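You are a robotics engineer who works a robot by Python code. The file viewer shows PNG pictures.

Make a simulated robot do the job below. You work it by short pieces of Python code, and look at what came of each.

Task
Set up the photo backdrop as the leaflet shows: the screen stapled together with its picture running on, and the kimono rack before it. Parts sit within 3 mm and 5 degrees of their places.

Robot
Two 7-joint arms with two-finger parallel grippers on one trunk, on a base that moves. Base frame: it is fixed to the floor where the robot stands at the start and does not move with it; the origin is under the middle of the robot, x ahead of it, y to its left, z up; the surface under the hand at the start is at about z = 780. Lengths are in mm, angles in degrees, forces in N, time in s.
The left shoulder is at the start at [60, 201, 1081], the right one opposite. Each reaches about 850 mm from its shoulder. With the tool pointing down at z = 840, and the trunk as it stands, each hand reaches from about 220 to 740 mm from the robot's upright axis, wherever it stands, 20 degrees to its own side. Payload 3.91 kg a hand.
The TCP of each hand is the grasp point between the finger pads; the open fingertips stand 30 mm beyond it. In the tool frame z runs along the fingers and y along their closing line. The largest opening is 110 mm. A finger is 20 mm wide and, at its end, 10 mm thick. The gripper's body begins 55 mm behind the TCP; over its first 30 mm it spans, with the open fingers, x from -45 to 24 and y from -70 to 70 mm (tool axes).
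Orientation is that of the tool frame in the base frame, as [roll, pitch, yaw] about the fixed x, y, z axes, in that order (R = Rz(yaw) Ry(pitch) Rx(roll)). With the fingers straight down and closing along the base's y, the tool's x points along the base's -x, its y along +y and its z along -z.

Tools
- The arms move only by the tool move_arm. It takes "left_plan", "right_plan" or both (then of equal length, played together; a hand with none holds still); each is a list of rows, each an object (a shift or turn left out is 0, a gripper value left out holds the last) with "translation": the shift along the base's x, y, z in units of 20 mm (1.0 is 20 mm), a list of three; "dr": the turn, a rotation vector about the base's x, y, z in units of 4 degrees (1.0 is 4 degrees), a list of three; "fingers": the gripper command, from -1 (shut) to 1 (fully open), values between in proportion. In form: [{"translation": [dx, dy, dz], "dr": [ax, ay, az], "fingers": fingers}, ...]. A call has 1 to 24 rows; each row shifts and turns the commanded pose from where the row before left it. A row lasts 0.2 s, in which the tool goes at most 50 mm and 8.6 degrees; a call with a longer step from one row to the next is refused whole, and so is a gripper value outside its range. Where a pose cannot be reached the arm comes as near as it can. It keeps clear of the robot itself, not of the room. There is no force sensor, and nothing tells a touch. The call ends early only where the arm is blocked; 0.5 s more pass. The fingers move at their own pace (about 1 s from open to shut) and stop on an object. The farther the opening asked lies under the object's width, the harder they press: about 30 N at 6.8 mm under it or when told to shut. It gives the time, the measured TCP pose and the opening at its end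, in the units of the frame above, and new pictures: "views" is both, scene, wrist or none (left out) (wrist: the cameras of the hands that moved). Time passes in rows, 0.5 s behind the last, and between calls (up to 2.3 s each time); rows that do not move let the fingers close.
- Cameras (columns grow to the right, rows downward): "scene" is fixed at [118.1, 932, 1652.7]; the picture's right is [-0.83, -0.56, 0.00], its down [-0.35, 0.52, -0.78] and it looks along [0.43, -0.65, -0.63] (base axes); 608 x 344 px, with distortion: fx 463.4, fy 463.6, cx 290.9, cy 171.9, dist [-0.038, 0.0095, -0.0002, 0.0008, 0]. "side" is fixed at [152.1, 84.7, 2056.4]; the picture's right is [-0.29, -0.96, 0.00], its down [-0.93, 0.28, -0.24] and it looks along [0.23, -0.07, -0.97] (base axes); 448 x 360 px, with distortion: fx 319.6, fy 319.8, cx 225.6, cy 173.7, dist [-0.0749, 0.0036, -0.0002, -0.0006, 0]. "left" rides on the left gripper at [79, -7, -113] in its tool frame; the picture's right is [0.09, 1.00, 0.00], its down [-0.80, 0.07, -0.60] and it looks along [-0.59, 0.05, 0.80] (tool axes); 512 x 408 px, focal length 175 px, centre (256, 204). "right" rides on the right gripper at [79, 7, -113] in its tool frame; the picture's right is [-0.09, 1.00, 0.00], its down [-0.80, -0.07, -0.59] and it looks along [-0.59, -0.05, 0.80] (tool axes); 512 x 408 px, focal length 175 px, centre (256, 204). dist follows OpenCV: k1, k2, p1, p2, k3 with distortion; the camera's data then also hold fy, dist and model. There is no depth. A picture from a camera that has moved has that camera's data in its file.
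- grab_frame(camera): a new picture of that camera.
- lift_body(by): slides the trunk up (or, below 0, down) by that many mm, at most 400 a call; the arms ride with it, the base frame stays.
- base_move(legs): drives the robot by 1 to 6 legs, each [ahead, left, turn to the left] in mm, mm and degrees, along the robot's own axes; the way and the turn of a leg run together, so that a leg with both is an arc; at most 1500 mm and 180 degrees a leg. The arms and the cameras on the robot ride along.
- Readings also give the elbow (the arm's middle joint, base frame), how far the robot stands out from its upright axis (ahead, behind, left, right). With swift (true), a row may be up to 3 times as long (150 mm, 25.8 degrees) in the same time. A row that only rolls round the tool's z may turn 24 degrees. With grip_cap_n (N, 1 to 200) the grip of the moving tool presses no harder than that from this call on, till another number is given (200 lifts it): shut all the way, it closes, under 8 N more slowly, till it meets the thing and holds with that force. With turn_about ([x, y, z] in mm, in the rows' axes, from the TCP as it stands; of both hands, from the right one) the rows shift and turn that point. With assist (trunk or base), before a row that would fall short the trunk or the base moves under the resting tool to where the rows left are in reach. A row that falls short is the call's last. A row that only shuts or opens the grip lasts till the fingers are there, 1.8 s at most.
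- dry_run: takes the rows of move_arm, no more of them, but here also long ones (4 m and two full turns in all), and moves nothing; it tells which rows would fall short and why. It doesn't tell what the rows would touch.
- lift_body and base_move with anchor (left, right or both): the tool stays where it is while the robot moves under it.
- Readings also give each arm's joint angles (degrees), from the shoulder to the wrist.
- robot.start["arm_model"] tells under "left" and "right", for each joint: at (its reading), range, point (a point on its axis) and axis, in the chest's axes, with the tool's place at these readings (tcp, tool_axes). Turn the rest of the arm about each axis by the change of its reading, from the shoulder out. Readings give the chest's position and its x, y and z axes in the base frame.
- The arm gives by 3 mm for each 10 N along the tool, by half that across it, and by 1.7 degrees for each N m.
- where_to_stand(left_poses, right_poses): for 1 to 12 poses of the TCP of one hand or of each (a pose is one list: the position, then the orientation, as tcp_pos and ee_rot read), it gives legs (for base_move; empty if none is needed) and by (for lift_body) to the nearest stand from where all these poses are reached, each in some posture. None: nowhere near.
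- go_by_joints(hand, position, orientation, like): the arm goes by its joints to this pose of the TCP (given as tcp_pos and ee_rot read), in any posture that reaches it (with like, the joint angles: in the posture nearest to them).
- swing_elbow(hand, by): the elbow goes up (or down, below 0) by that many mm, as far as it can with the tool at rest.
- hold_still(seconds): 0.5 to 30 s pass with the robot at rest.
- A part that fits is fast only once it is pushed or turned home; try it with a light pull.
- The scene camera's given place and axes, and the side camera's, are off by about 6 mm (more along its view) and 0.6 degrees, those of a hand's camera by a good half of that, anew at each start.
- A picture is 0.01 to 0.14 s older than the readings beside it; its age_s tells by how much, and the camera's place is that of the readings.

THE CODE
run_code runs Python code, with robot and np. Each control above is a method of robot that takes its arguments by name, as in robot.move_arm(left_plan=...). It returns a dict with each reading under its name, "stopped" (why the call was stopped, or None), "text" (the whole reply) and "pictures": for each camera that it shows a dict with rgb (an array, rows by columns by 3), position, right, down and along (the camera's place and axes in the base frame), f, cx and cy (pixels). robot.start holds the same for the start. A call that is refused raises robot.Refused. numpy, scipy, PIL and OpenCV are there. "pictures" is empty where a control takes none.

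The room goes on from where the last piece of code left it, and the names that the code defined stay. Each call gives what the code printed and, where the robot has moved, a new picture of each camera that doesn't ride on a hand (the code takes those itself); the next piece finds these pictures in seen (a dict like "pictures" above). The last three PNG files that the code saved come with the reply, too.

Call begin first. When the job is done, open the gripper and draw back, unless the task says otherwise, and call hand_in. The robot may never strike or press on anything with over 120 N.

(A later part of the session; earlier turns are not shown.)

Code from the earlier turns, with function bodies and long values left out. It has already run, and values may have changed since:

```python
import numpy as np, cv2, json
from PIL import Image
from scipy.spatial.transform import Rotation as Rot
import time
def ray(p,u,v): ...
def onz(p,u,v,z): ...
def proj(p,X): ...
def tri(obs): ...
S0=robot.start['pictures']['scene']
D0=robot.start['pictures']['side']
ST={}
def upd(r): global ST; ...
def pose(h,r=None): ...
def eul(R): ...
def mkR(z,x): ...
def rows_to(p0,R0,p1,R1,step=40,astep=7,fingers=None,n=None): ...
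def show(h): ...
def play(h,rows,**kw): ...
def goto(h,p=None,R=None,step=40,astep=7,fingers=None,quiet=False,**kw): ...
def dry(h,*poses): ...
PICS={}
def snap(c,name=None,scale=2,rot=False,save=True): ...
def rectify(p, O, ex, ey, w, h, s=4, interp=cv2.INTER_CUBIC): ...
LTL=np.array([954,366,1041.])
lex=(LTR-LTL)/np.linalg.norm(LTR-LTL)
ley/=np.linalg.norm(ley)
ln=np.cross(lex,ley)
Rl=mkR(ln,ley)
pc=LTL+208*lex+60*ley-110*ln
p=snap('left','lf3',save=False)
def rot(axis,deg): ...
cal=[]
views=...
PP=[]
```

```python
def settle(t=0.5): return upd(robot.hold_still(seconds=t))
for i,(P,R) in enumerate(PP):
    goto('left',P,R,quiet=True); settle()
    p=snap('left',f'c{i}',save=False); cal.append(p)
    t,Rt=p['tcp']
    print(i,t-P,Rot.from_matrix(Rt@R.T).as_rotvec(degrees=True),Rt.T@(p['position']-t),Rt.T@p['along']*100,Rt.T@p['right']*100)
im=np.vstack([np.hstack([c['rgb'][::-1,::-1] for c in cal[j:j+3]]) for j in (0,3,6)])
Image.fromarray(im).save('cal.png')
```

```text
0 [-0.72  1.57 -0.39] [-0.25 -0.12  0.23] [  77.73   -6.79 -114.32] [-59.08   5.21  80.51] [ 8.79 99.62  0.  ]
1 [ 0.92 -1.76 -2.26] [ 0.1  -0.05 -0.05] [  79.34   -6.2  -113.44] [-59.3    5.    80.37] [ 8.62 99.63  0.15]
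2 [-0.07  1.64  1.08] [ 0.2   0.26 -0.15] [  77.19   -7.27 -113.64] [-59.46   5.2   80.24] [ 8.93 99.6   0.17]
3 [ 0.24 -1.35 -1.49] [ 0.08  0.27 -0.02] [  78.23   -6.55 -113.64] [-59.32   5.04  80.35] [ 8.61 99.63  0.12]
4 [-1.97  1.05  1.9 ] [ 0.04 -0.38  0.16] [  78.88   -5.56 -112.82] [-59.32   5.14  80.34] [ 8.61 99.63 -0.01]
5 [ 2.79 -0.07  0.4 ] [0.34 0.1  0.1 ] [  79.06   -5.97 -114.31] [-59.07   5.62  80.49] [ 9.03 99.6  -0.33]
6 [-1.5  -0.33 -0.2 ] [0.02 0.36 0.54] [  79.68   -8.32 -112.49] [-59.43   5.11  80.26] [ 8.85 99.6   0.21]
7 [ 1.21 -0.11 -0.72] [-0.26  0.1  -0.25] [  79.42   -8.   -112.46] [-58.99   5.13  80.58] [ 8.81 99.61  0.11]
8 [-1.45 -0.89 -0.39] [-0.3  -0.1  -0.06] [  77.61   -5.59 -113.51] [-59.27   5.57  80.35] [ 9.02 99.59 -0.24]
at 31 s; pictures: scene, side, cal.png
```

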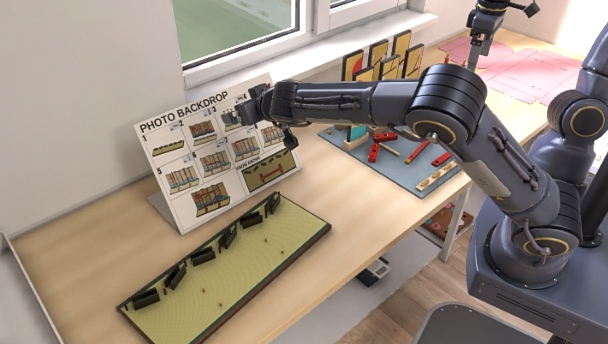

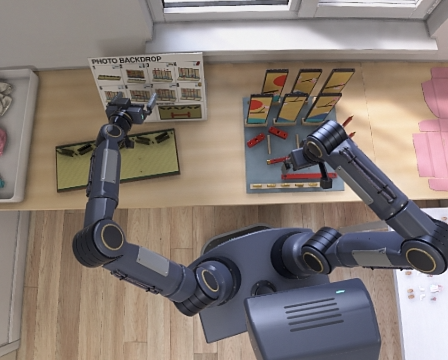

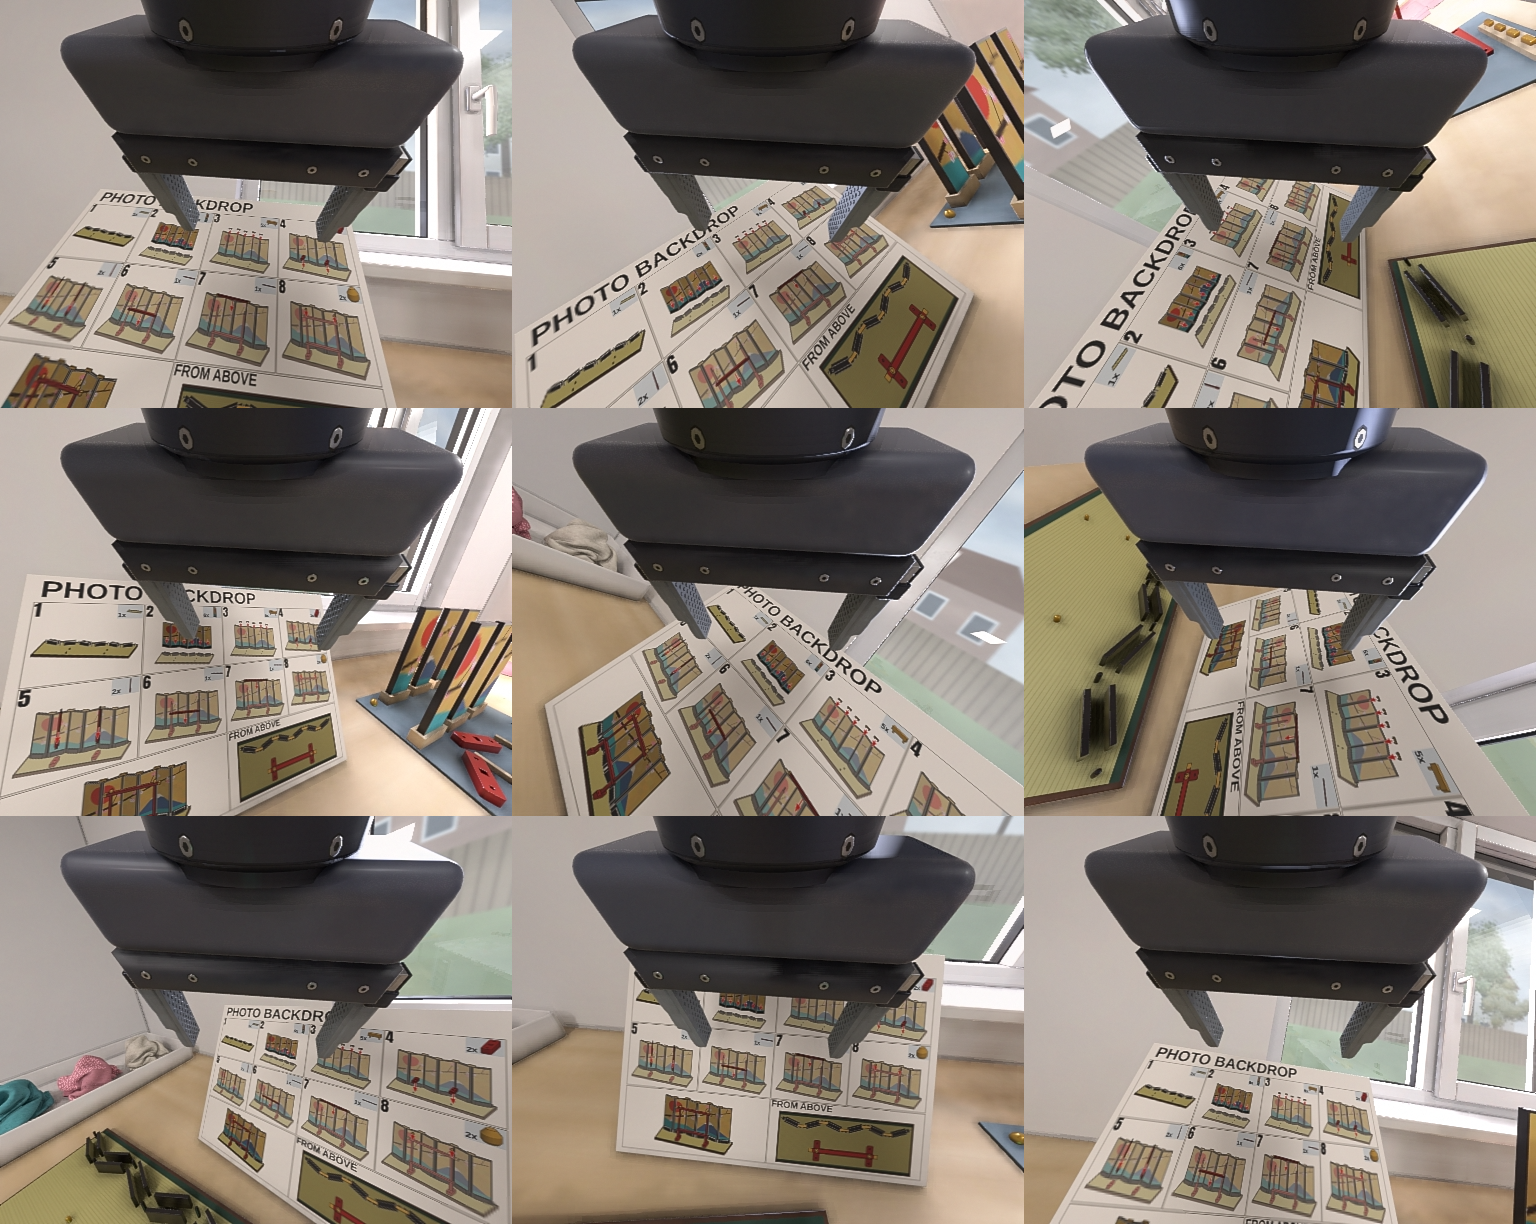

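```python
from scipy.optimize import least_squares
allv=cal+[PICS[k] for k in('lf0','lf1','lf2','lf3')]
# mask of gripper (open) in left cam
def gmask():
    m=np.ones((408,512),np.uint8)
    poly=np.array([(0,408),(0,175),(140,175),(180,160),(200,160),(200,200),(185,215),(308,222),(308,170),(335,170),(400,215),(512,215),(512,408)])
    cv2.fillPoly(m,[poly],0);return m
GM=gmask()
s=1.5
def rg(p,O,ex,ey):
    im=rectify(p,O,ex,ey,420,300,s); q=dict(p);q['rgb']=GM*255
    m=rectify(q,O,ex,ey,420,300,s,cv2.INTER_NEAREST)
    return cv2.cvtColor(im,cv2.COLOR_RGB2GRAY),m
RG=[rg(p,LTL,lex,ley) for p in allv]
# reference points: good features on a mosaic of views
tracks=[]
for ref in (7,3,0,4):
    g,m=RG[ref]
    mm=cv2.erode(m,np.ones((41,41),np.uint8),borderValue=0)
    pts=cv2.goodFeaturesToTrack(cv2.GaussianBlur(g,(0,0),1.5),60,0.02,25,mask=mm,blockSize=9)[:,0].astype(int)
    for x,y in pts:
        T=cv2.GaussianBlur(g,(0,0),1)[y-15:y+16,x-15:x+16]
        tr={}
        for j,(g2,m2) in enumerate(RG):
            if x<30 or y<30 or x>g.shape[1]-31 or y>g.shape[0]-31: break
            if m2[y-22:y+23,x-22:x+23].min()==0: continue
            c=cv2.matchTemplate(cv2.GaussianBlur(g2,(0,0),1)[y-30:y+31,x-30:x+31],T,cv2.TM_CCOEFF_NORMED)
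            _,mx,_,(a,b)=cv2.minMaxLoc(c)
            if mx<0.85 or a in(0,30) or b in(0,30): continue
            da=(c[b,a-1]-c[b,a+1])/(2*(c[b,a-1]-2*c[b,a]+c[b,a+1]));db=(c[b-1,a]-c[b+1,a])/(2*(c[b-1,a]-2*c[b,a]+c[b+1,a]))
            X=LTL+lex*(x+a+da-15+.5)/s+ley*(y+b+db-15+.5)/s
            tr[j]=proj(allv[j],X)[0]
        if len(tr)>=4: tracks.append(((x/s,y/s),tr))
print(len(tracks),[sum(j in t for _,t in tracks) for j in range(len(allv))])
oi=np.array([i for i,(_,t) in enumerate(tracks) for j in t]);oj=np.array([j for _,t in tracks for j in t]);ouv=np.array([t[j] for _,t in tracks for j in t])
def camRT(p): 
    R=np.stack([p['right'],p['down'],p['along']],1);return Rot.from_matrix(R).as_matrix(),np.array(p['position'],float)
nv=len(allv)
def BA(base,sp,sr,fitK=False):
    def unpack(x):
        return x[:6],x[6:9],x[9:12],x[12:12+6*nv].reshape(nv,6),x[12+6*nv:].reshape(-1,2)
    def res(x):
        m,pl,k,dv,xy=unpack(x)
        X=LTL+xy[:,:1]*lex+xy[:,1:]*ley+(pl[0]+pl[1]*(xy[:,:1]-200)/200+pl[2]*(xy[:,1:]-150)/150)*ln
        Rs=[];ts=[]
        for j in range(nv):
            R,t=base[j]
            t2=t+dv[j,:3]+R@m[:3];R2=R@Rot.from_rotvec(np.radians(dv[j,3:])).as_matrix()@Rot.from_rotvec(np.radians(m[3:])).as_matrix()
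            Rs.append(R2);ts.append(t2)
        Rs=np.array(Rs);ts=np.array(ts)
        c=np.einsum('nij,ni->nj',Rs[oj],X[oi]-ts[oj])
        uv=(175.1+k[0])*c[:,:2]/c[:,2:]+np.array([256,204])+k[1:]
        return np.r_[((uv-ouv)/0.15).ravel(),(dv[:,:3]/sp).ravel(),(dv[:,3:]/sr).ravel(),m[:3]/4,m[3:]/.5,k/(np.array([1,1,1]) if fitK else 1e-3)]
    x0=np.r_[np.zeros(12+6*nv),np.array([t[0] for t in tracks]).ravel()]
    so=least_squares(res,x0,loss='soft_l1',max_nfev=25)
    r=res(so.x)[:2*len(oi)]*.15
    return unpack(so.x),np.sqrt(np.mean(r**2)),np.median(abs(r))
t0=time.time()
(m,pl,k,dv,xy),e,md=BA([camRT(p) for p in allv],.7,.15,True)
print(m,pl,k,e,md,time.time()-t0);print(dv)
```

```text
211 [173, 135, 129, 183, 139, 136, 178, 124, 162, 121, 47, 70, 54]
[-0.   -0.54 -1.07  0.12 -0.06 -0.09] [-2.54  0.55  2.79] [-1.98 -0.62 -1.62] 0.28819812032088227 0.0995378945755192 20.09581732749939
[[-0.02 -3.34 -0.75  0.27 -0.06  0.  ]
 [-0.52 -0.46 -0.7   0.06  0.17  0.05]
 [ 0.18  0.94  0.02  0.41  0.35  0.06]
 [ 0.62  1.54  1.26 -0.12  0.22  0.04]
 [ 1.31  0.35  0.55 -0.07 -0.1  -0.12]
 [-0.04 -1.81  0.53  0.17 -0.4  -0.05]
 [-1.58 -0.68  2.96 -0.18 -0.18 -0.18]
 [ 1.09  0.08  0.69 -0.2   0.03 -0.04]
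 [-2.93  0.53  1.92 -0.25 -0.06  0.06]
 [ 2.44  0.12 -0.18 -0.26 -0.02  0.01]
 [ 2.84  2.26 -0.17 -0.88  0.47  0.24]
 [ 1.82  3.42 -1.66  1.13  0.29  0.27]
 [-1.39 -3.42 -2.46  1.   -0.46 -0.03]]
at 31 s; pictures: none, as the robot has not moved
```

```python
from scipy.sparse import lil_matrix
def LM(res,x0,spars=None,it=30,verbose=False):
    from scipy.optimize._numdiff import approx_derivative,group_columns
    x=x0.copy();lam=1e-4;r=res(x);c=r@r
    gr=(spars,group_columns(spars)) if spars is not None else None
    for _ in range(it):
        J=approx_derivative(res,x,method='2-point',abs_step=1e-5,sparsity=gr,f0=r)
        H=J.T@J;H=H.toarray() if hasattr(H,'toarray') else H;g=J.T@r
        while lam<1e8:
            d=-np.linalg.solve(H+lam*np.diag(np.diag(H)+1e-9),g);r2=res(x+d);c2=r2@r2
            if c2<c: break
            lam*=10
        if c2>=c: break
        x=x+d;r=r2;dc=c-c2;c=c2;lam=max(lam/20,1e-10)
        if dc<1e-4*max(1,c*1e-3): break
    return x,r,H
def BA(base,sp,sr,sk,w=None,use=None):
    w=np.ones(len(oi)) if w is None else w
    R0=np.array([b[0] for b in base]);T0=np.array([b[1] for b in base])
    def unpack(x): return x[:6],x[6:9],x[9:13],x[13:13+6*nv].reshape(nv,6),x[13+6*nv:].reshape(-1,2)
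    def raw(x):
        m,pl,k,dv,xy=unpack(x)
        X=LTL+xy[:,:1]*lex+xy[:,1:]*ley+(pl[0]+pl[1]*(xy[:,:1]-200)/200+pl[2]*(xy[:,1:]-150)/150)*ln
        ts=T0+dv[:,:3]+R0@m[:3]
        Rs=R0@Rot.from_rotvec(np.radians(dv[:,3:])).as_matrix()@Rot.from_rotvec(np.radians(m[3:])).as_matrix()
        c=np.einsum('nij,ni->nj',Rs[oj],X[oi]-ts[oj]);n=c[:,:2]/c[:,2:]
        return (175.1+k[0])*n*(1+k[3]*.01*(n**2).sum(1,keepdims=True))+np.array([256,204])+k[1:3]-ouv
    xy0=np.array([t[0] for t in tracks])
    def res(x):
        m,pl,k,dv,xy=unpack(x)
        return np.r_[(raw(x)*w[:,None]/0.15).ravel(),(dv/np.array([sp]*3+[sr]*3)).ravel(),m[:3]/4,m[3:]/.5,k/np.array(sk),((xy-xy0)/100).ravel()]
    x0=np.r_[np.zeros(13+6*nv),xy0.ravel()]
    N=len(res(x0));S=lil_matrix((N,len(x0)),dtype=int);S[:,:13]=1
    for n in range(len(oi)):
        S[2*n:2*n+2,13+6*oj[n]:19+6*oj[n]]=1;S[2*n:2*n+2,13+6*nv+2*oi[n]:15+6*nv+2*oi[n]]=1
    b=2*len(oi)
    for i in range(6*nv): S[b+i,13+i]=1
    for i in range(xy0.size): S[N-xy0.size+i,13+6*nv+i]=1
    x,r,H=LM(res,x0,S.tocsr())
    return unpack(x),raw(x),np.sqrt(np.diag(np.linalg.inv(H)))[:13]
base=[camRT(p) for p in allv]
o,r,sd=BA(base,2,.4,[3,3,3,3])
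w=(np.linalg.norm(r,axis=1)<.5)*1.
for sk in ([3,3,3,3],[.01,.7,.7,.001]):
    o,r,sd=BA(base,2,.4,sk,w)
    print(o[0],o[1],o[2],np.sqrt((r[w>0]**2).mean()),w.mean(),sd);print(o[3])
```

```text
[ 0.01 -0.69 -1.11 -0.04 -0.08 -0.18] [-12.02  -0.07   3.73] [-0.03 -0.49 -0.45 -0.  ] 0.05436678998062735 1.0 [0.96 1.47 1.68 0.17 0.22 0.21 2.   0.62 0.45 0.15 0.05 0.1  0.03]
[[-0.01  0.08 -0.87  0.06 -0.02 -0.03]
 [-0.66 -0.05  0.33  0.03  0.02 -0.06]
 [ 0.48  0.28 -0.3   0.07  0.   -0.03]
 [ 0.31  0.13 -0.36  0.    0.05 -0.04]
 [-0.13 -0.17  0.49  0.08 -0.01 -0.07]
 [-0.1  -0.08 -0.3  -0.1  -0.05  0.08]
 [ 0.22  0.33  0.11  0.    0.03  0.01]
 [ 0.04 -0.03  0.66 -0.02  0.02  0.  ]
 [-0.82 -0.36 -0.13  0.02 -0.07  0.03]
 [ 0.84  0.85 -0.05 -0.04 -0.03 -0.02]
 [ 0.18 -0.41  0.37 -0.03  0.01  0.01]
 [-0.04 -0.2  -0.14 -0.07  0.05  0.01]
 [-0.27 -0.27  0.22 -0.03 -0.06 -0.01]]
[ 0.01 -0.68 -1.15 -0.04 -0.08 -0.18] [-12.04  -0.07   3.73] [-0.   -0.49 -0.44 -0.  ] 0.054369940204223206 1.0 [0.96 1.46 1.66 0.17 0.22 0.21 2.   0.62 0.45 0.01 0.05 0.06 0.  ]
[[-0.02  0.08 -0.87  0.06 -0.02 -0.03]
 [-0.66 -0.05  0.32  0.02  0.02 -0.06]
 [ 0.48  0.28 -0.3   0.06  0.   -0.03]
 [ 0.32  0.13 -0.36  0.01  0.05 -0.04]
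 [-0.14 -0.17  0.48  0.08 -0.01 -0.07]
 [-0.1  -0.08 -0.3  -0.1  -0.05  0.08]
 [ 0.22  0.32  0.11  0.01  0.04  0.01]
 [ 0.04 -0.03  0.67 -0.02  0.02  0.  ]
 [-0.83 -0.35 -0.14  0.02 -0.07  0.02]
 [ 0.83  0.85 -0.05 -0.04 -0.03 -0.02]
 [ 0.19 -0.41  0.37 -0.03  0.01  0.01]
 [-0.03 -0.2  -0.13 -0.07  0.05  0.01]
 [-0.26 -0.27  0.24 -0.03 -0.06 -0.01]]
at 31 s; pictures: none, as the robot has not moved
```

```python
o,r,sd=BA(base,.45,.05,[.03,.7,.7,.001],w)
print(o[0],sd[:6],o[2])
MOUNT=o[0].copy(); dvv=o[3]
Tn=np.array([p['tcp'][1].T@(p['position']-p['tcp'][0]) for p in allv]);print(Tn.mean(0),Tn.std(0))
Rn=Rot.from_matrix([p['tcp'][1].T@camRT(p)[0] for p in allv]).mean().as_matrix();print(Rn*100)
print([round(np.degrees(x),2) for x in (np.arctan2(Rn[0,0],Rn[1,0]),np.arccos(Rn[2,2]))])
for p,d in zip(allv,dvv):
    print(p['tcp'][0]+p['tcp'][1]@Tn.mean(0)-p['position'],d[:3])
a=np.radians(5);b=np.radians(36.45)
RN=np.stack([[np.sin(a),np.cos(a),0],[-np.cos(a)*np.cos(b),np.sin(a)*np.cos(b),-np.sin(b)],[-np.cos(a)*np.sin(b),np.sin(a)*np.sin(b),np.cos(b)]],1)
TN=np.array([78.6,-6.88,-113.4])
BX=np.array([.988,-.153,0]);BY=np.array([.153,.988,0]);Z=np.array([0,0,1.])
def down(yaw,tilt=0):
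    # tool down; camera sits on the side opposite to direction yaw; tilt>0 points fingers towards yaw direction
    f=np.array([np.cos(np.radians(yaw)),np.sin(np.radians(yaw)),0]);t=np.radians(tilt)
    return mkR(-Z*np.cos(t)+f*np.sin(t),-f*np.cos(t)-Z*np.sin(t))
goto('left',[640,270,1020],down(-9,20))
goto('left',[620,270,940],down(-9,20));settle()
p=snap('left','b0',rot=True,scale=3)
```

```text
[-0.03 -0.77 -1.15 -0.05 -0.07 -0.24] [0.24 0.39 0.44 0.03 0.04 0.04] [-0.   -0.48 -0.45  0.  ]
[  78.65   -6.77 -113.31] [0.8  0.91 0.59]
[[  8.83 -80.11 -59.2 ]
 [ 99.61   7.1    5.26]
 [ -0.02 -59.44  80.42]]
[np.float64(5.07), np.float64(36.47)]
[ 0.37 -0.08 -1.32] [ 0.    0.05 -0.83]
[-0.08 -0.9  -0.  ] [-0.68 -0.1   0.31]
[ 0.78  1.37 -0.08] [ 0.45  0.24 -0.37]
[-0.28 -0.1  -0.5 ] [ 0.34  0.14 -0.43]
[-0.13 -0.78  1.07] [-0.24 -0.22  0.32]
[ 1.33  0.09 -0.09] [-0.16  0.05 -0.27]
[0.   1.33 1.53] [0.16 0.39 0.07]
[0.67 1.1  1.08] [0.05 0.01 0.62]
[-0.84 -1.03 -0.88] [-0.75 -0.33 -0.08]
[0.67 1.21 0.31] [0.84 0.83 0.  ]
[ 0.04 -0.09  0.5 ] [ 0.18 -0.33  0.32]
[-0.14  0.38  0.99] [-0.02 -0.29 -0.07]
[-0.7  -0.72 -0.73] [-0.18 -0.45  0.4 ]
left [ 639.9  269.6 1020. ] [179.8  19.9 170.9] gap 110.0 J [ -9  41 -22  70   0  49 -18] t 32.2
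left [619.6 270.6 939.6] [179.8  19.9 170.9] gap 110.0 J [ -6  45 -21  80   1  35 -19] t 33.3
at 34 s; pictures: scene, side, b0.png
```

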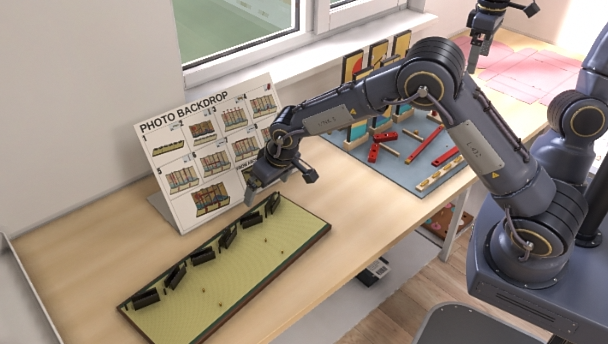

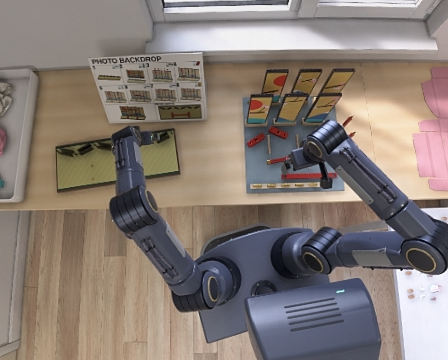

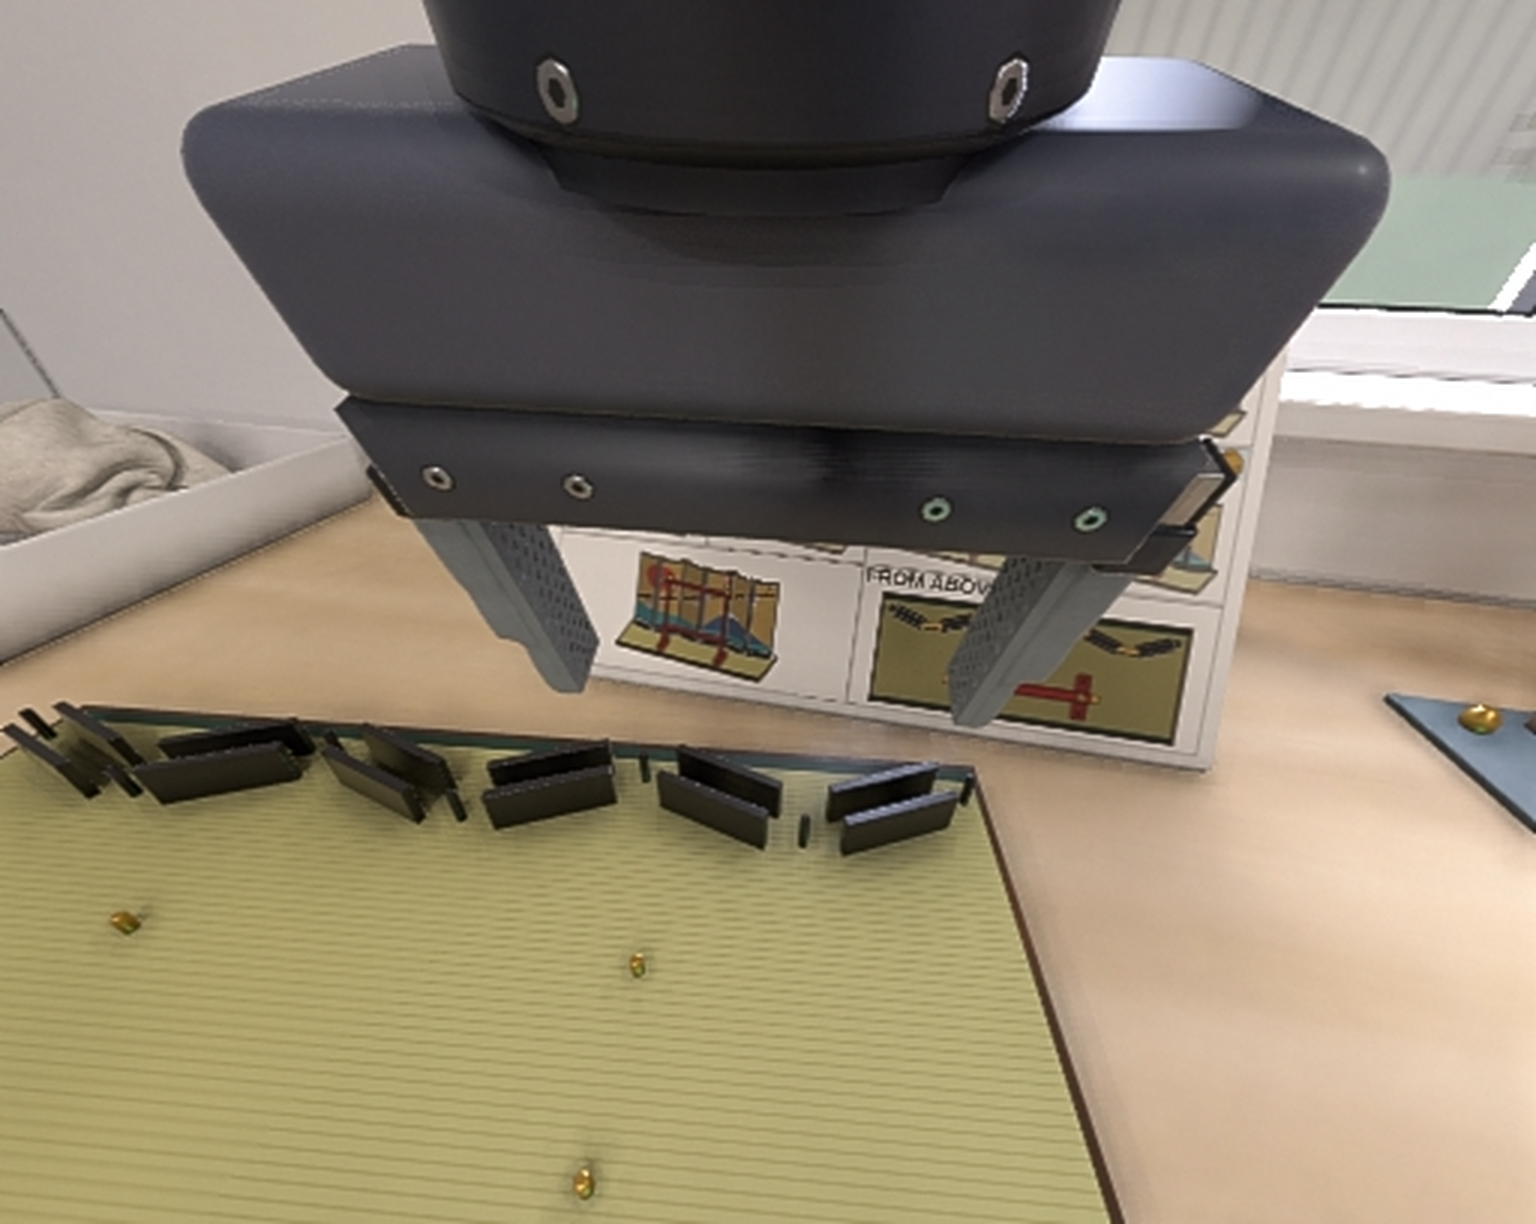

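```python
RM=Rot.from_rotvec(np.radians(MOUNT[3:])).as_matrix()
RC=RN@RM; TC=TN+RN@MOUNT[:3]   # true left camera in tool frame
def setcam(p,t,Rt):
    p['T']=(t,Rt);Rc=Rt@RC;p['position']=t+Rt@TC;p['right'],p['down'],p['along']=Rc.T
def fix(p):
    if 'T' in p: return p
    Rc,tc=camRT(p);t0,R0=p['tcp'];p['raw']=(Rc,tc)
    R1=Rc@RN.T
    R=Rot.from_rotvec(0.1*Rot.from_matrix(R0@R1.T).as_rotvec()).as_matrix()@R1
    t=0.6*(tc-R@TN)+0.4*t0
    setcam(p,t,R);p['cx']=255.5;p['cy']=203.5;p['f']=175.08
    return p
for p in PICS.values(): fix(p)
def look(name,scale=3,save=True,wait=.5):
    if wait: settle(wait)
    p=fix(snap('left',name,save=False));p['gap']=ST['left_finger_gap']
    if save:
        Image.fromarray(p['rgb'][:260][::-1,::-1]).resize((512*scale,260*scale),Image.LANCZOS).save(name+'.png')
    return p
def px(x,y,scale=3): # coordinates in saved look() picture -> raw pixel
    return 511-((x+.5)/scale-.5),259-((y+.5)/scale-.5)
print(TC,RC)
goto('left',[725,240,885],down(-9,5));p=look('b1')
goto('left',[720,380,885],down(-9,5));p=look('b2')
goto('left',[640,330,860],down(-9,10));p=look('b3')
```

```text
[  79.9    -7.02 -113.87] [[ 0.09 -0.8  -0.59]
 [ 1.    0.07  0.05]
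 [ 0.   -0.59  0.8 ]]
left [726.7 242.4 884.3] [-179.8    5.1  171. ] gap 110.0 J [  2  85 -20   7   2  82 -13] t 35.8
left [722.8 298.1 884.5] [-179.7    5.4  171. ] gap 110.0 J [  8  86 -20   1   2  85 -18] t 37.3
left [638.7 331.9 861.8] [179.8  10.1 170.9] gap 110.0 J [  4  59 -20  62   2  47 -24] t 39.2
at 40 s; pictures: scene, side, b1.png, b2.png, b3.png
```

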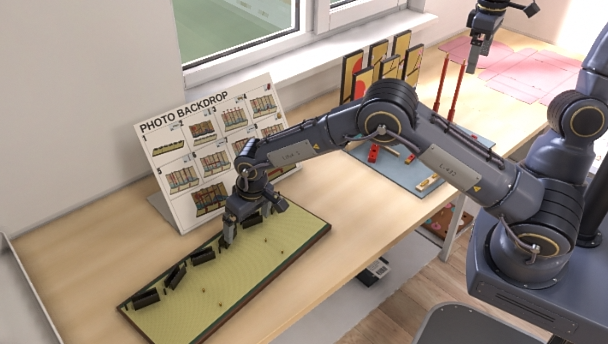

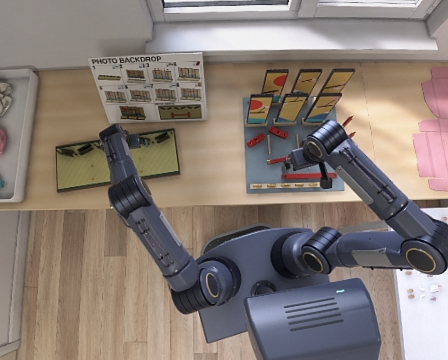

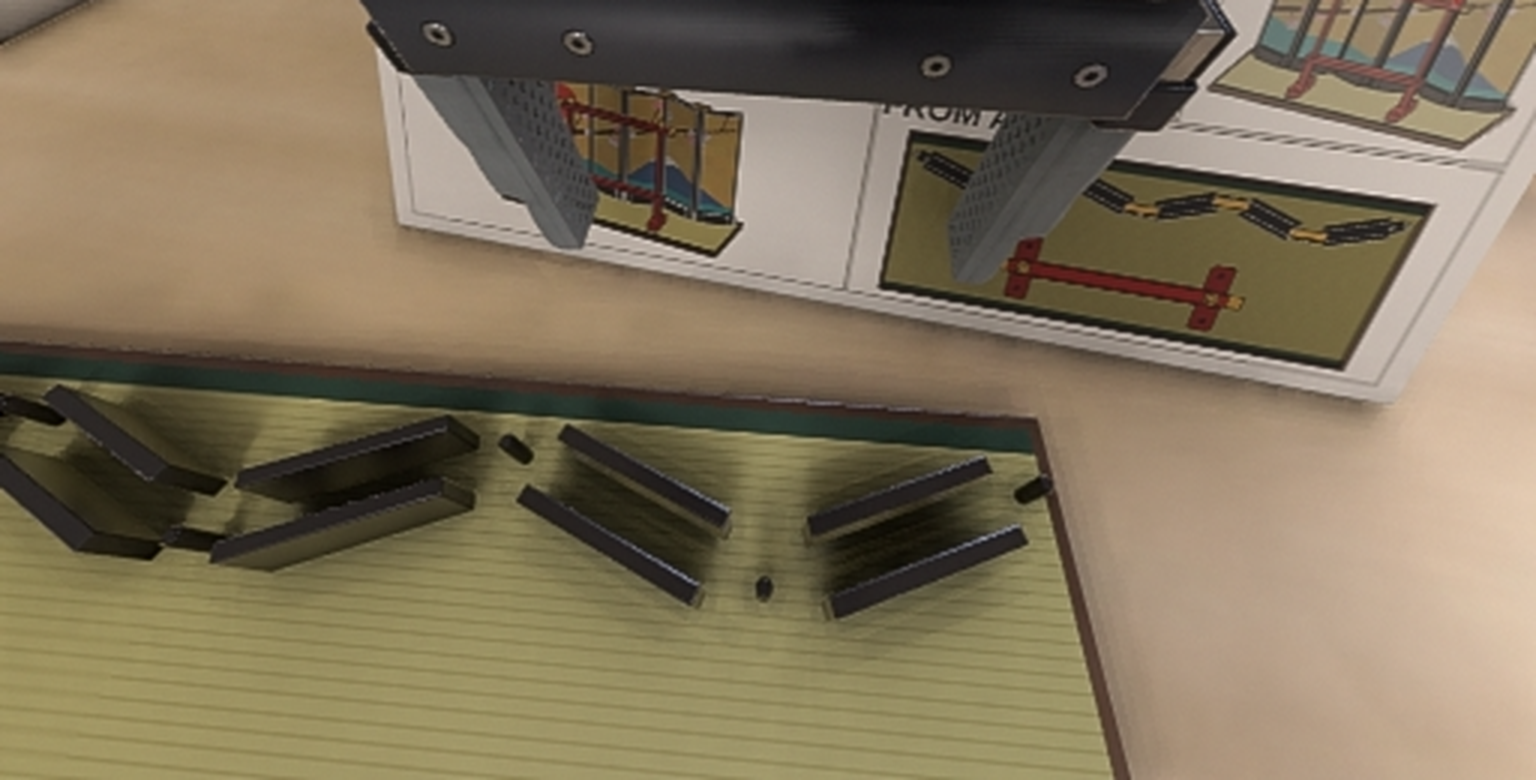

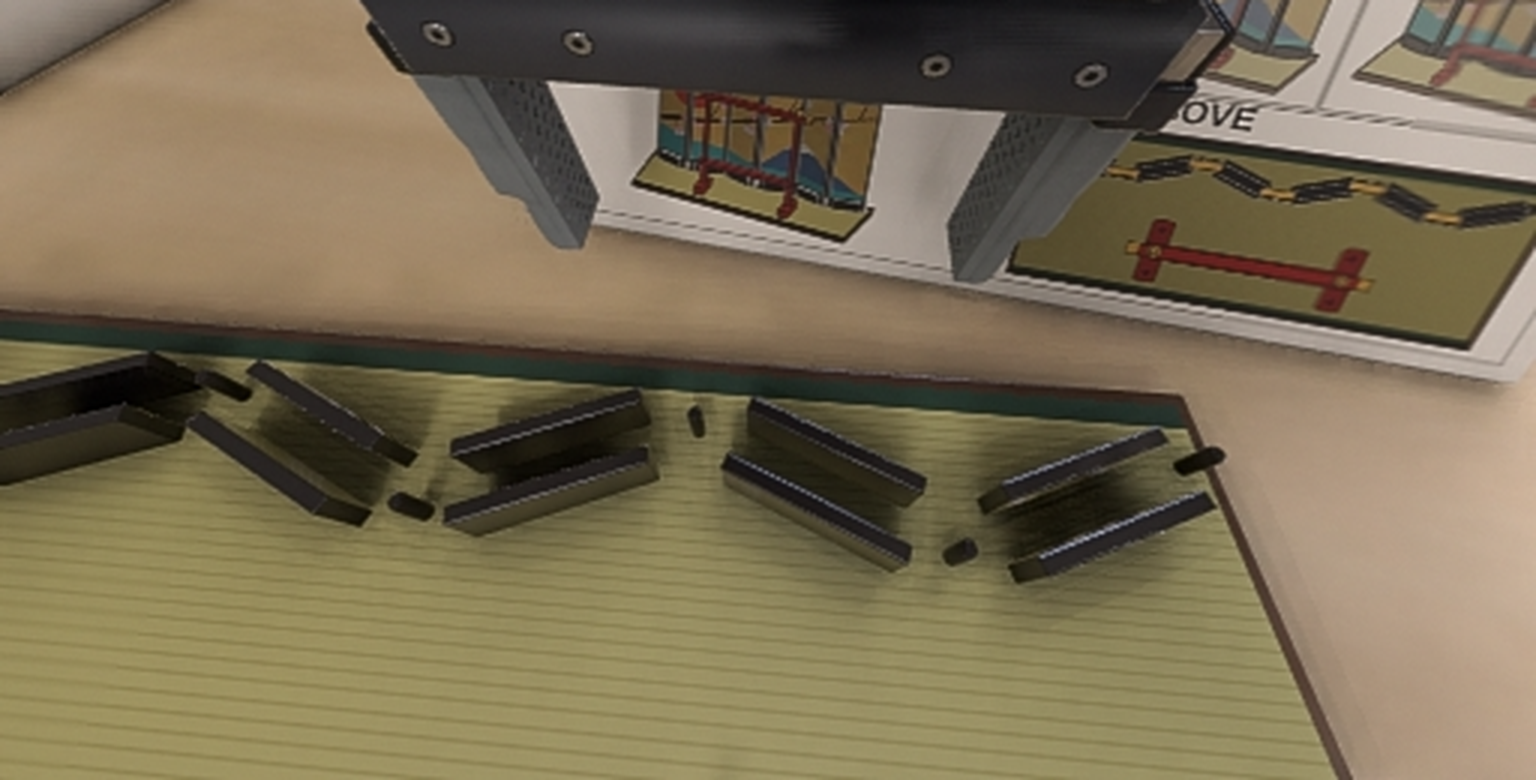

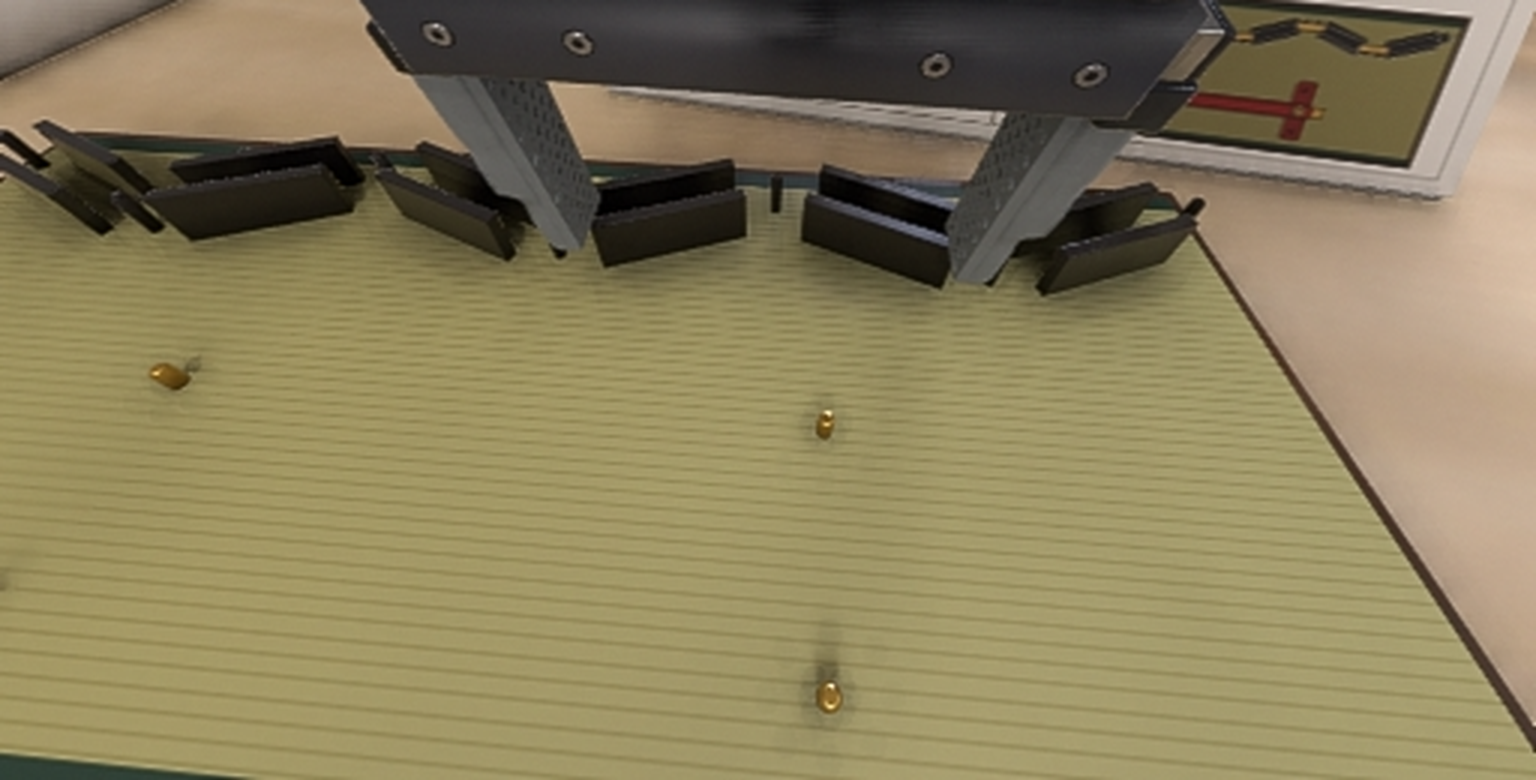

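```python
def T3(*a,scale=3):
    X,e=tri([(PICS[n],*px(x,y,scale)) for n,x,y in a]);return X,e
A=[(806,521),(985,457),(991,469),(811,534),(830,600),(1020,527),(1028,541),(836,616),(567,424),(730,513),(724,527),(558,437),(527,486),(701,587),(694,604),(518,499),(1037,420)]
B=[(996,487),(1160,429),(1167,441),(1004,500),(1040,559),(1205,492),(1214,505),(1049,573),(754,397),(926,481),(921,494),(748,408),(729,453),(911,547),(907,561),(723,466),(1183,397)]
for a,b in zip(A,B): print(*T3(('b1',*a),('b2',*b)))
print(T3(('b0',637,957-444),('b3',827,415)),T3(('b0',584,1182-444),('b3',829,697)),T3(('b0',117,917-444),('b3',155,373)))
print(T3(('b0',88,706-444),('b3',75,132)))
def topview(p,z,x0,x1,y0,y1,s=4,ex=None,ey=None,O=None,grid=10,name=None):
    # picture up = +ex, picture left = +ey ; coordinates in frame (O,ex,ey)
    ex=np.array([1.,0,0]) if ex is None else ex; ey=np.cross(Z,ex) if ey is None else ey;O=np.zeros(3) if O is None else np.array([O[0],O[1],0.])
    im=rectify(p,O+ex*x1+ey*y1+Z*z,-ey,-ex,y1-y0,x1-x0,s).copy()
    if grid:
        for x in np.arange(np.ceil(x0/grid)*grid,x1,grid):
            v=int((x1-x)*s);cv2.line(im,(0,v),(8,v),(0,255,255),1);cv2.putText(im,'%g'%x,(10,v+4),0,.4,(0,255,255),1)
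        for y in np.arange(np.ceil(y0/grid)*grid,y1,grid):
            u=int((y1-y)*s);cv2.line(im,(u,0),(u,8),(0,255,255),1);cv2.putText(im,'%g'%y,(u-10,20),0,.4,(0,255,255),1)
    if name: Image.fromarray(im).save(name+'.png')
    return im
```

```text
[659.88 234.85 816.16] [0.2, 0.2]
[671.13 181.28 820.67] [0.1, 0.1]
[668.15 180.04 819.28] [0.18, 0.18]
[656.66 233.84 816.46] [0.06, 0.06]
[642.41 231.21 821.15] [0.14, 0.14]
[654.21 177.32 819.93] [0.16, 0.16]
[651.13 175.9  818.81] [0.17, 0.17]
[639.35 230.23 821.47] [0.2, 0.2]
[687.79 303.65 821.6 ] [0.1, 0.1]
[662.41 255.72 819.35] [0.05, 0.05]
[659.59 257.49 817.53] [0.01, 0.01]
[684.5  305.63 821.62] [0.25, 0.25]
[672.36 311.66 821.81] [0.29, 0.29]
[647.36 263.52 817.99] [0.24, 0.24]
[644.3  265.26 817.74] [0.42, 0.42]
[669.31 313.45 821.53] [0.17, 0.17]
[686.04 149.86 797.45] [0.01, 0.01]
(array([599.  , 315.47, 805.41]), [0.35, 0.35]) (array([542.86, 323.22, 802.57]), [0.4, 0.4]) (array([620.96, 506.96, 810.89]), [0.69, 0.69])
(array([752.61, 646.84, 796.61]), [0.72, 0.72])
at 40 s; pictures: none, as the robot has not moved
```

```python
def goto(h,p=None,R=None,step=40,astep=7,fingers=None,quiet=False,tol=5,**kw):
    p0,R0=pose(h)
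    p=p0 if p is None else np.array(p,float); R=R0 if R is None else R
    r=play(h,rows_to(p0,R0,p,R,step,astep,fingers),**kw)
    if not quiet: show(h)
    p1,R1=pose(h)
    if np.linalg.norm(p1-p)>tol or np.degrees(Rot.from_matrix(R1@R.T).magnitude())>2:
        print(r['text']);raise RuntimeError('fell short')
    return r
goto('left',[560,250,1100],down(-9,0))
print('table edge',onz(D0,1,630/3,780),onz(D0,600/3,612/3,780),onz(D0,1200/3,597/3,780))
print('leg',onz(S0,1330/3,780/3,0))
print('white table',onz(D0,1167/3,627/3,780),onz(D0,1215/3,1075/3,780),onz(D0,1167/3,627/3,600))
print('cabinet',onz(D0,88/3,632/3,0),onz(D0,50/3,1050/3,0))
print('base front',[onz(D0,u/3,v/3,300) for u,v in((608,750),(625,720),(785,672),(812,682))])
print('chest',tri([(S0,1405/3,870/3),(D0,565/3,802/3)]))
for n,(u,v) in dict(p1=(830,212),p2=(933,211),p3=(1030,210),p4=(785,287),p5=(888,284),p6=(990,282)).items(): print(n,onz(D0,u/3,v/3,1030))
print(ST['text'])
```

```text
left [ 561.1  247.7 1099.9] [179.8  -0.1 171.1] gap 110.0 J [-18  37 -26  65  -5  80 -11] t 41.6
table edge [570.44 933.63 780.  ] [359.26 129.76 780.  ] [ 138.31 -663.97  780.  ]
leg [ 310.06 -617.11    0.  ]
white table [ 114.17 -602.11  780.  ] [-434.08 -447.41  780.  ] [ 108.82 -698.97  600.  ]
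cabinet [ 765.6  1258.87    0.  ] [ -66.6  1493.57    0.  ]
base front [array([193.48, 200.81, 300.  ]), array([235.6 , 156.93, 300.  ]), array([ 233.81, -145.8 ,  300.  ]), array([ 202.25, -187.23,  300.  ])]
chest (array([137.39, 231.52, 852.39]), [1.6, 1.6])
p1 [ 705.56 -275.78 1030.  ]
p2 [ 671.99 -397.14 1030.  ]
p3 [ 640.64 -513.43 1030.  ]
p4 [ 626.01 -191.51 1030.  ]
p5 [ 595.23 -310.06 1030.  ]
p6 [ 563.64 -428.79 1030.  ]
time: 41.6
left_tcp_pos: [561.1, 247.7, 1099.9]
left_ee_rot: [179.8, -0.1, 171.1]
left_finger_gap: 110.0
left_joint angles: [-18.4, 36.7, -26.5, 64.7, -4.9, 80.4, -11.4]
left_elbow: [251.3, 232.0, 1356.3]
right_tcp_pos: [316.9, -205.5, 1171.0]
right_ee_rot: [180.0, -0.1, 180.0]
right_finger_gap: 110.1
right_joint angles: [-20.3, -5.8, 0.6, 106.5, -18.6, 87.0, 23.1]
right_elbow: [29.0, -326.3, 1393.3]
left joints allow a turn about the tool's z of: [170.0, -210.0]
trunk travel left (down, up): [-525.0, 65.0]
robot x, y, heading: [0.6, -1.6, 0.0]
stands out: [608.0, 287.0, 319.0, 400.0]
chest position: [2.5, 0.0, 1081.5]
chest axes: [[1.0, 0.0, -0.0015], [0.0, 1.0, 0.0001], [0.0015, -0.0001, 1.0]]
at 42 s; pictures: scene, side
```

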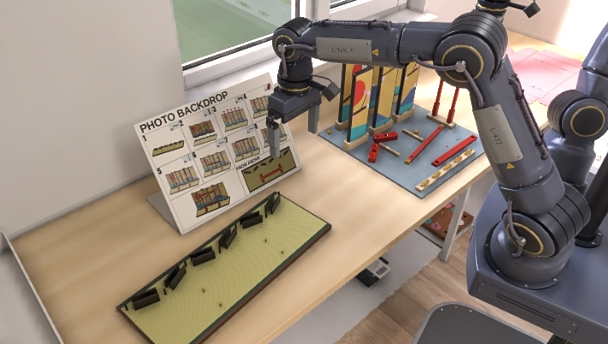

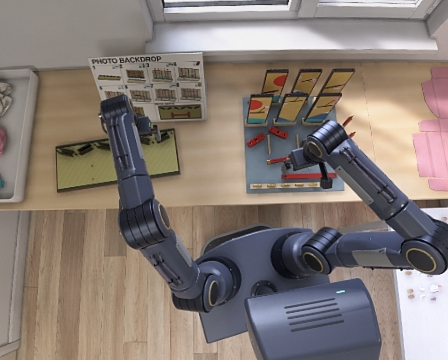

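```python
U=np.array([.965,-.263,0]);U/=np.linalg.norm(U);V=np.cross(Z,U)
def uv(u,v,z): return U*u+V*v+Z*z
def touv(X): return np.array([X@U,X@V,X[2]])
upd(robot.lift_body(by=55));print(ST['text'])
goto('right',[290,-300,1230],down(-30))
goto('left',[470,230,1200],down(0))
def base(x,y,h,**kw):
    x0,y0,h0=ST['robot x, y, heading']
    th=np.radians(h0);d=np.array([x-x0,y-y0]);a=d@[np.cos(th),np.sin(th)];l=d@[-np.sin(th),np.cos(th)]
    return a,l,h-h0
r=upd(robot.base_move(legs=[[0,0,-55]]));print(r['text'])
```

```text
time: 42.8
left_tcp_pos: [560.8, 248.8, 1153.6]
left_ee_rot: [179.8, -0.2, 171.1]
left_finger_gap: 110.0
left_joint angles: [-18.7, 36.7, -27.0, 64.9, -4.5, 80.4, -11.6]
left_elbow: [250.7, 233.6, 1411.6]
right_tcp_pos: [315.6, -204.3, 1224.9]
right_ee_rot: [180.0, -0.2, 180.0]
right_finger_gap: 110.1
right_joint angles: [-21.2, -5.9, -0.3, 106.4, -18.7, 87.1, 23.2]
right_elbow: [26.0, -328.3, 1444.2]
trunk travel left (down, up): [-580.0, 10.0]
robot x, y, heading: [0.6, -1.6, 0.0]
stands out: [608.0, 287.0, 320.0, 401.0]
chest position: [1.1, 0.9, 1135.5]
chest axes: [[1.0, 0.0, -0.0017], [0.0, 1.0, 0.0001], [0.0017, -0.0001, 1.0]]
right [ 289.  -300.8 1231.7] [-179.9    0.4  150. ] gap 110.1 J [-12 -15  -7 106 -22  90  36] t 44.9
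left [ 468.3  230.9 1199.5] [-179.9    0.5  180. ] gap 110.0 J [-31  20 -30  83 -10  80   4] t 46.0
time: 48.6
left_tcp_pos: [463.6, -240.5, 1199.6]
left_ee_rot: [179.9, 0.3, 126.2]
left_finger_gap: 110.0
left_joint angles: [-31.0, 19.9, -29.9, 82.8, -10.4, 80.5, 4.1]
left_elbow: [298.5, 23.4, 1452.9]
right_tcp_pos: [-70.2, -412.1, 1232.0]
right_ee_rot: [-180.0, 0.5, 96.4]
right_finger_gap: 110.1
right_joint angles: [-11.9, -14.7, -6.9, 106.2, -22.0, 89.9, 35.5]
right_elbow: [-279.5, -176.6, 1437.8]
trunk travel left (down, up): [-580.0, 10.0]
robot x, y, heading: [1.5, -0.7, -53.8]
stands out: [513.0, 287.0, 310.0, 395.0]
chest position: [0.7, -1.4, 1134.5]
chest axes: [[0.5926, -0.8055, -0.0011], [0.8055, 0.5926, 0.0005], [0.0003, -0.0012, 1.0]]
at 49 s; pictures: scene, side
```

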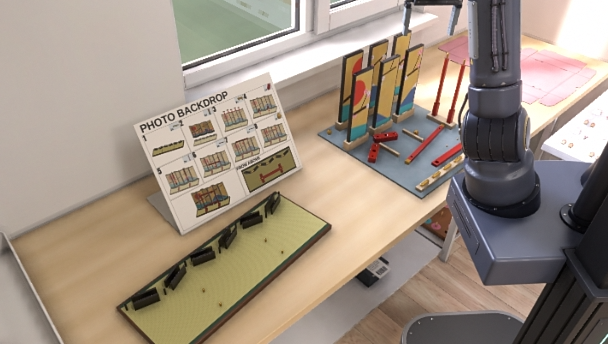

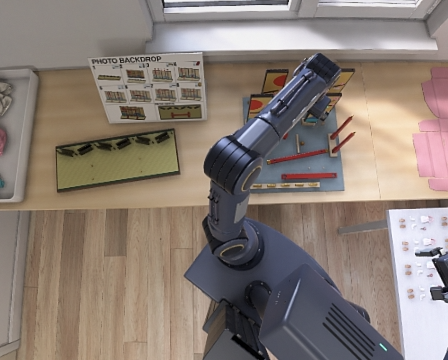

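```python
TY=-15.25
goto('left',uv(520,-120,1190),down(-45))
goto('left',uv(560,-150,1120),down(TY,0));p=look('m0')
goto('left',uv(530,-100,1040),down(TY,45));p=look('m1')
```

```text
left [ 469.4 -253.5 1189.6] [180.    0.  135.3] gap 110.0 J [-30  23 -31  81  -9  80  12] t 49.4
left [ 501.9 -290.7 1119.1] [-179.9    0.2  164.7] gap 110.0 J [-26  35 -35  78  -1  71  35] t 50.9
left [ 484.7 -234.7 1040.8] [180.   44.9 164.6] gap 110.0 J [-64  54 -73 124 -30   3  78] t 53.2
at 54 s; pictures: scene, side, m0.png, m1.png
```

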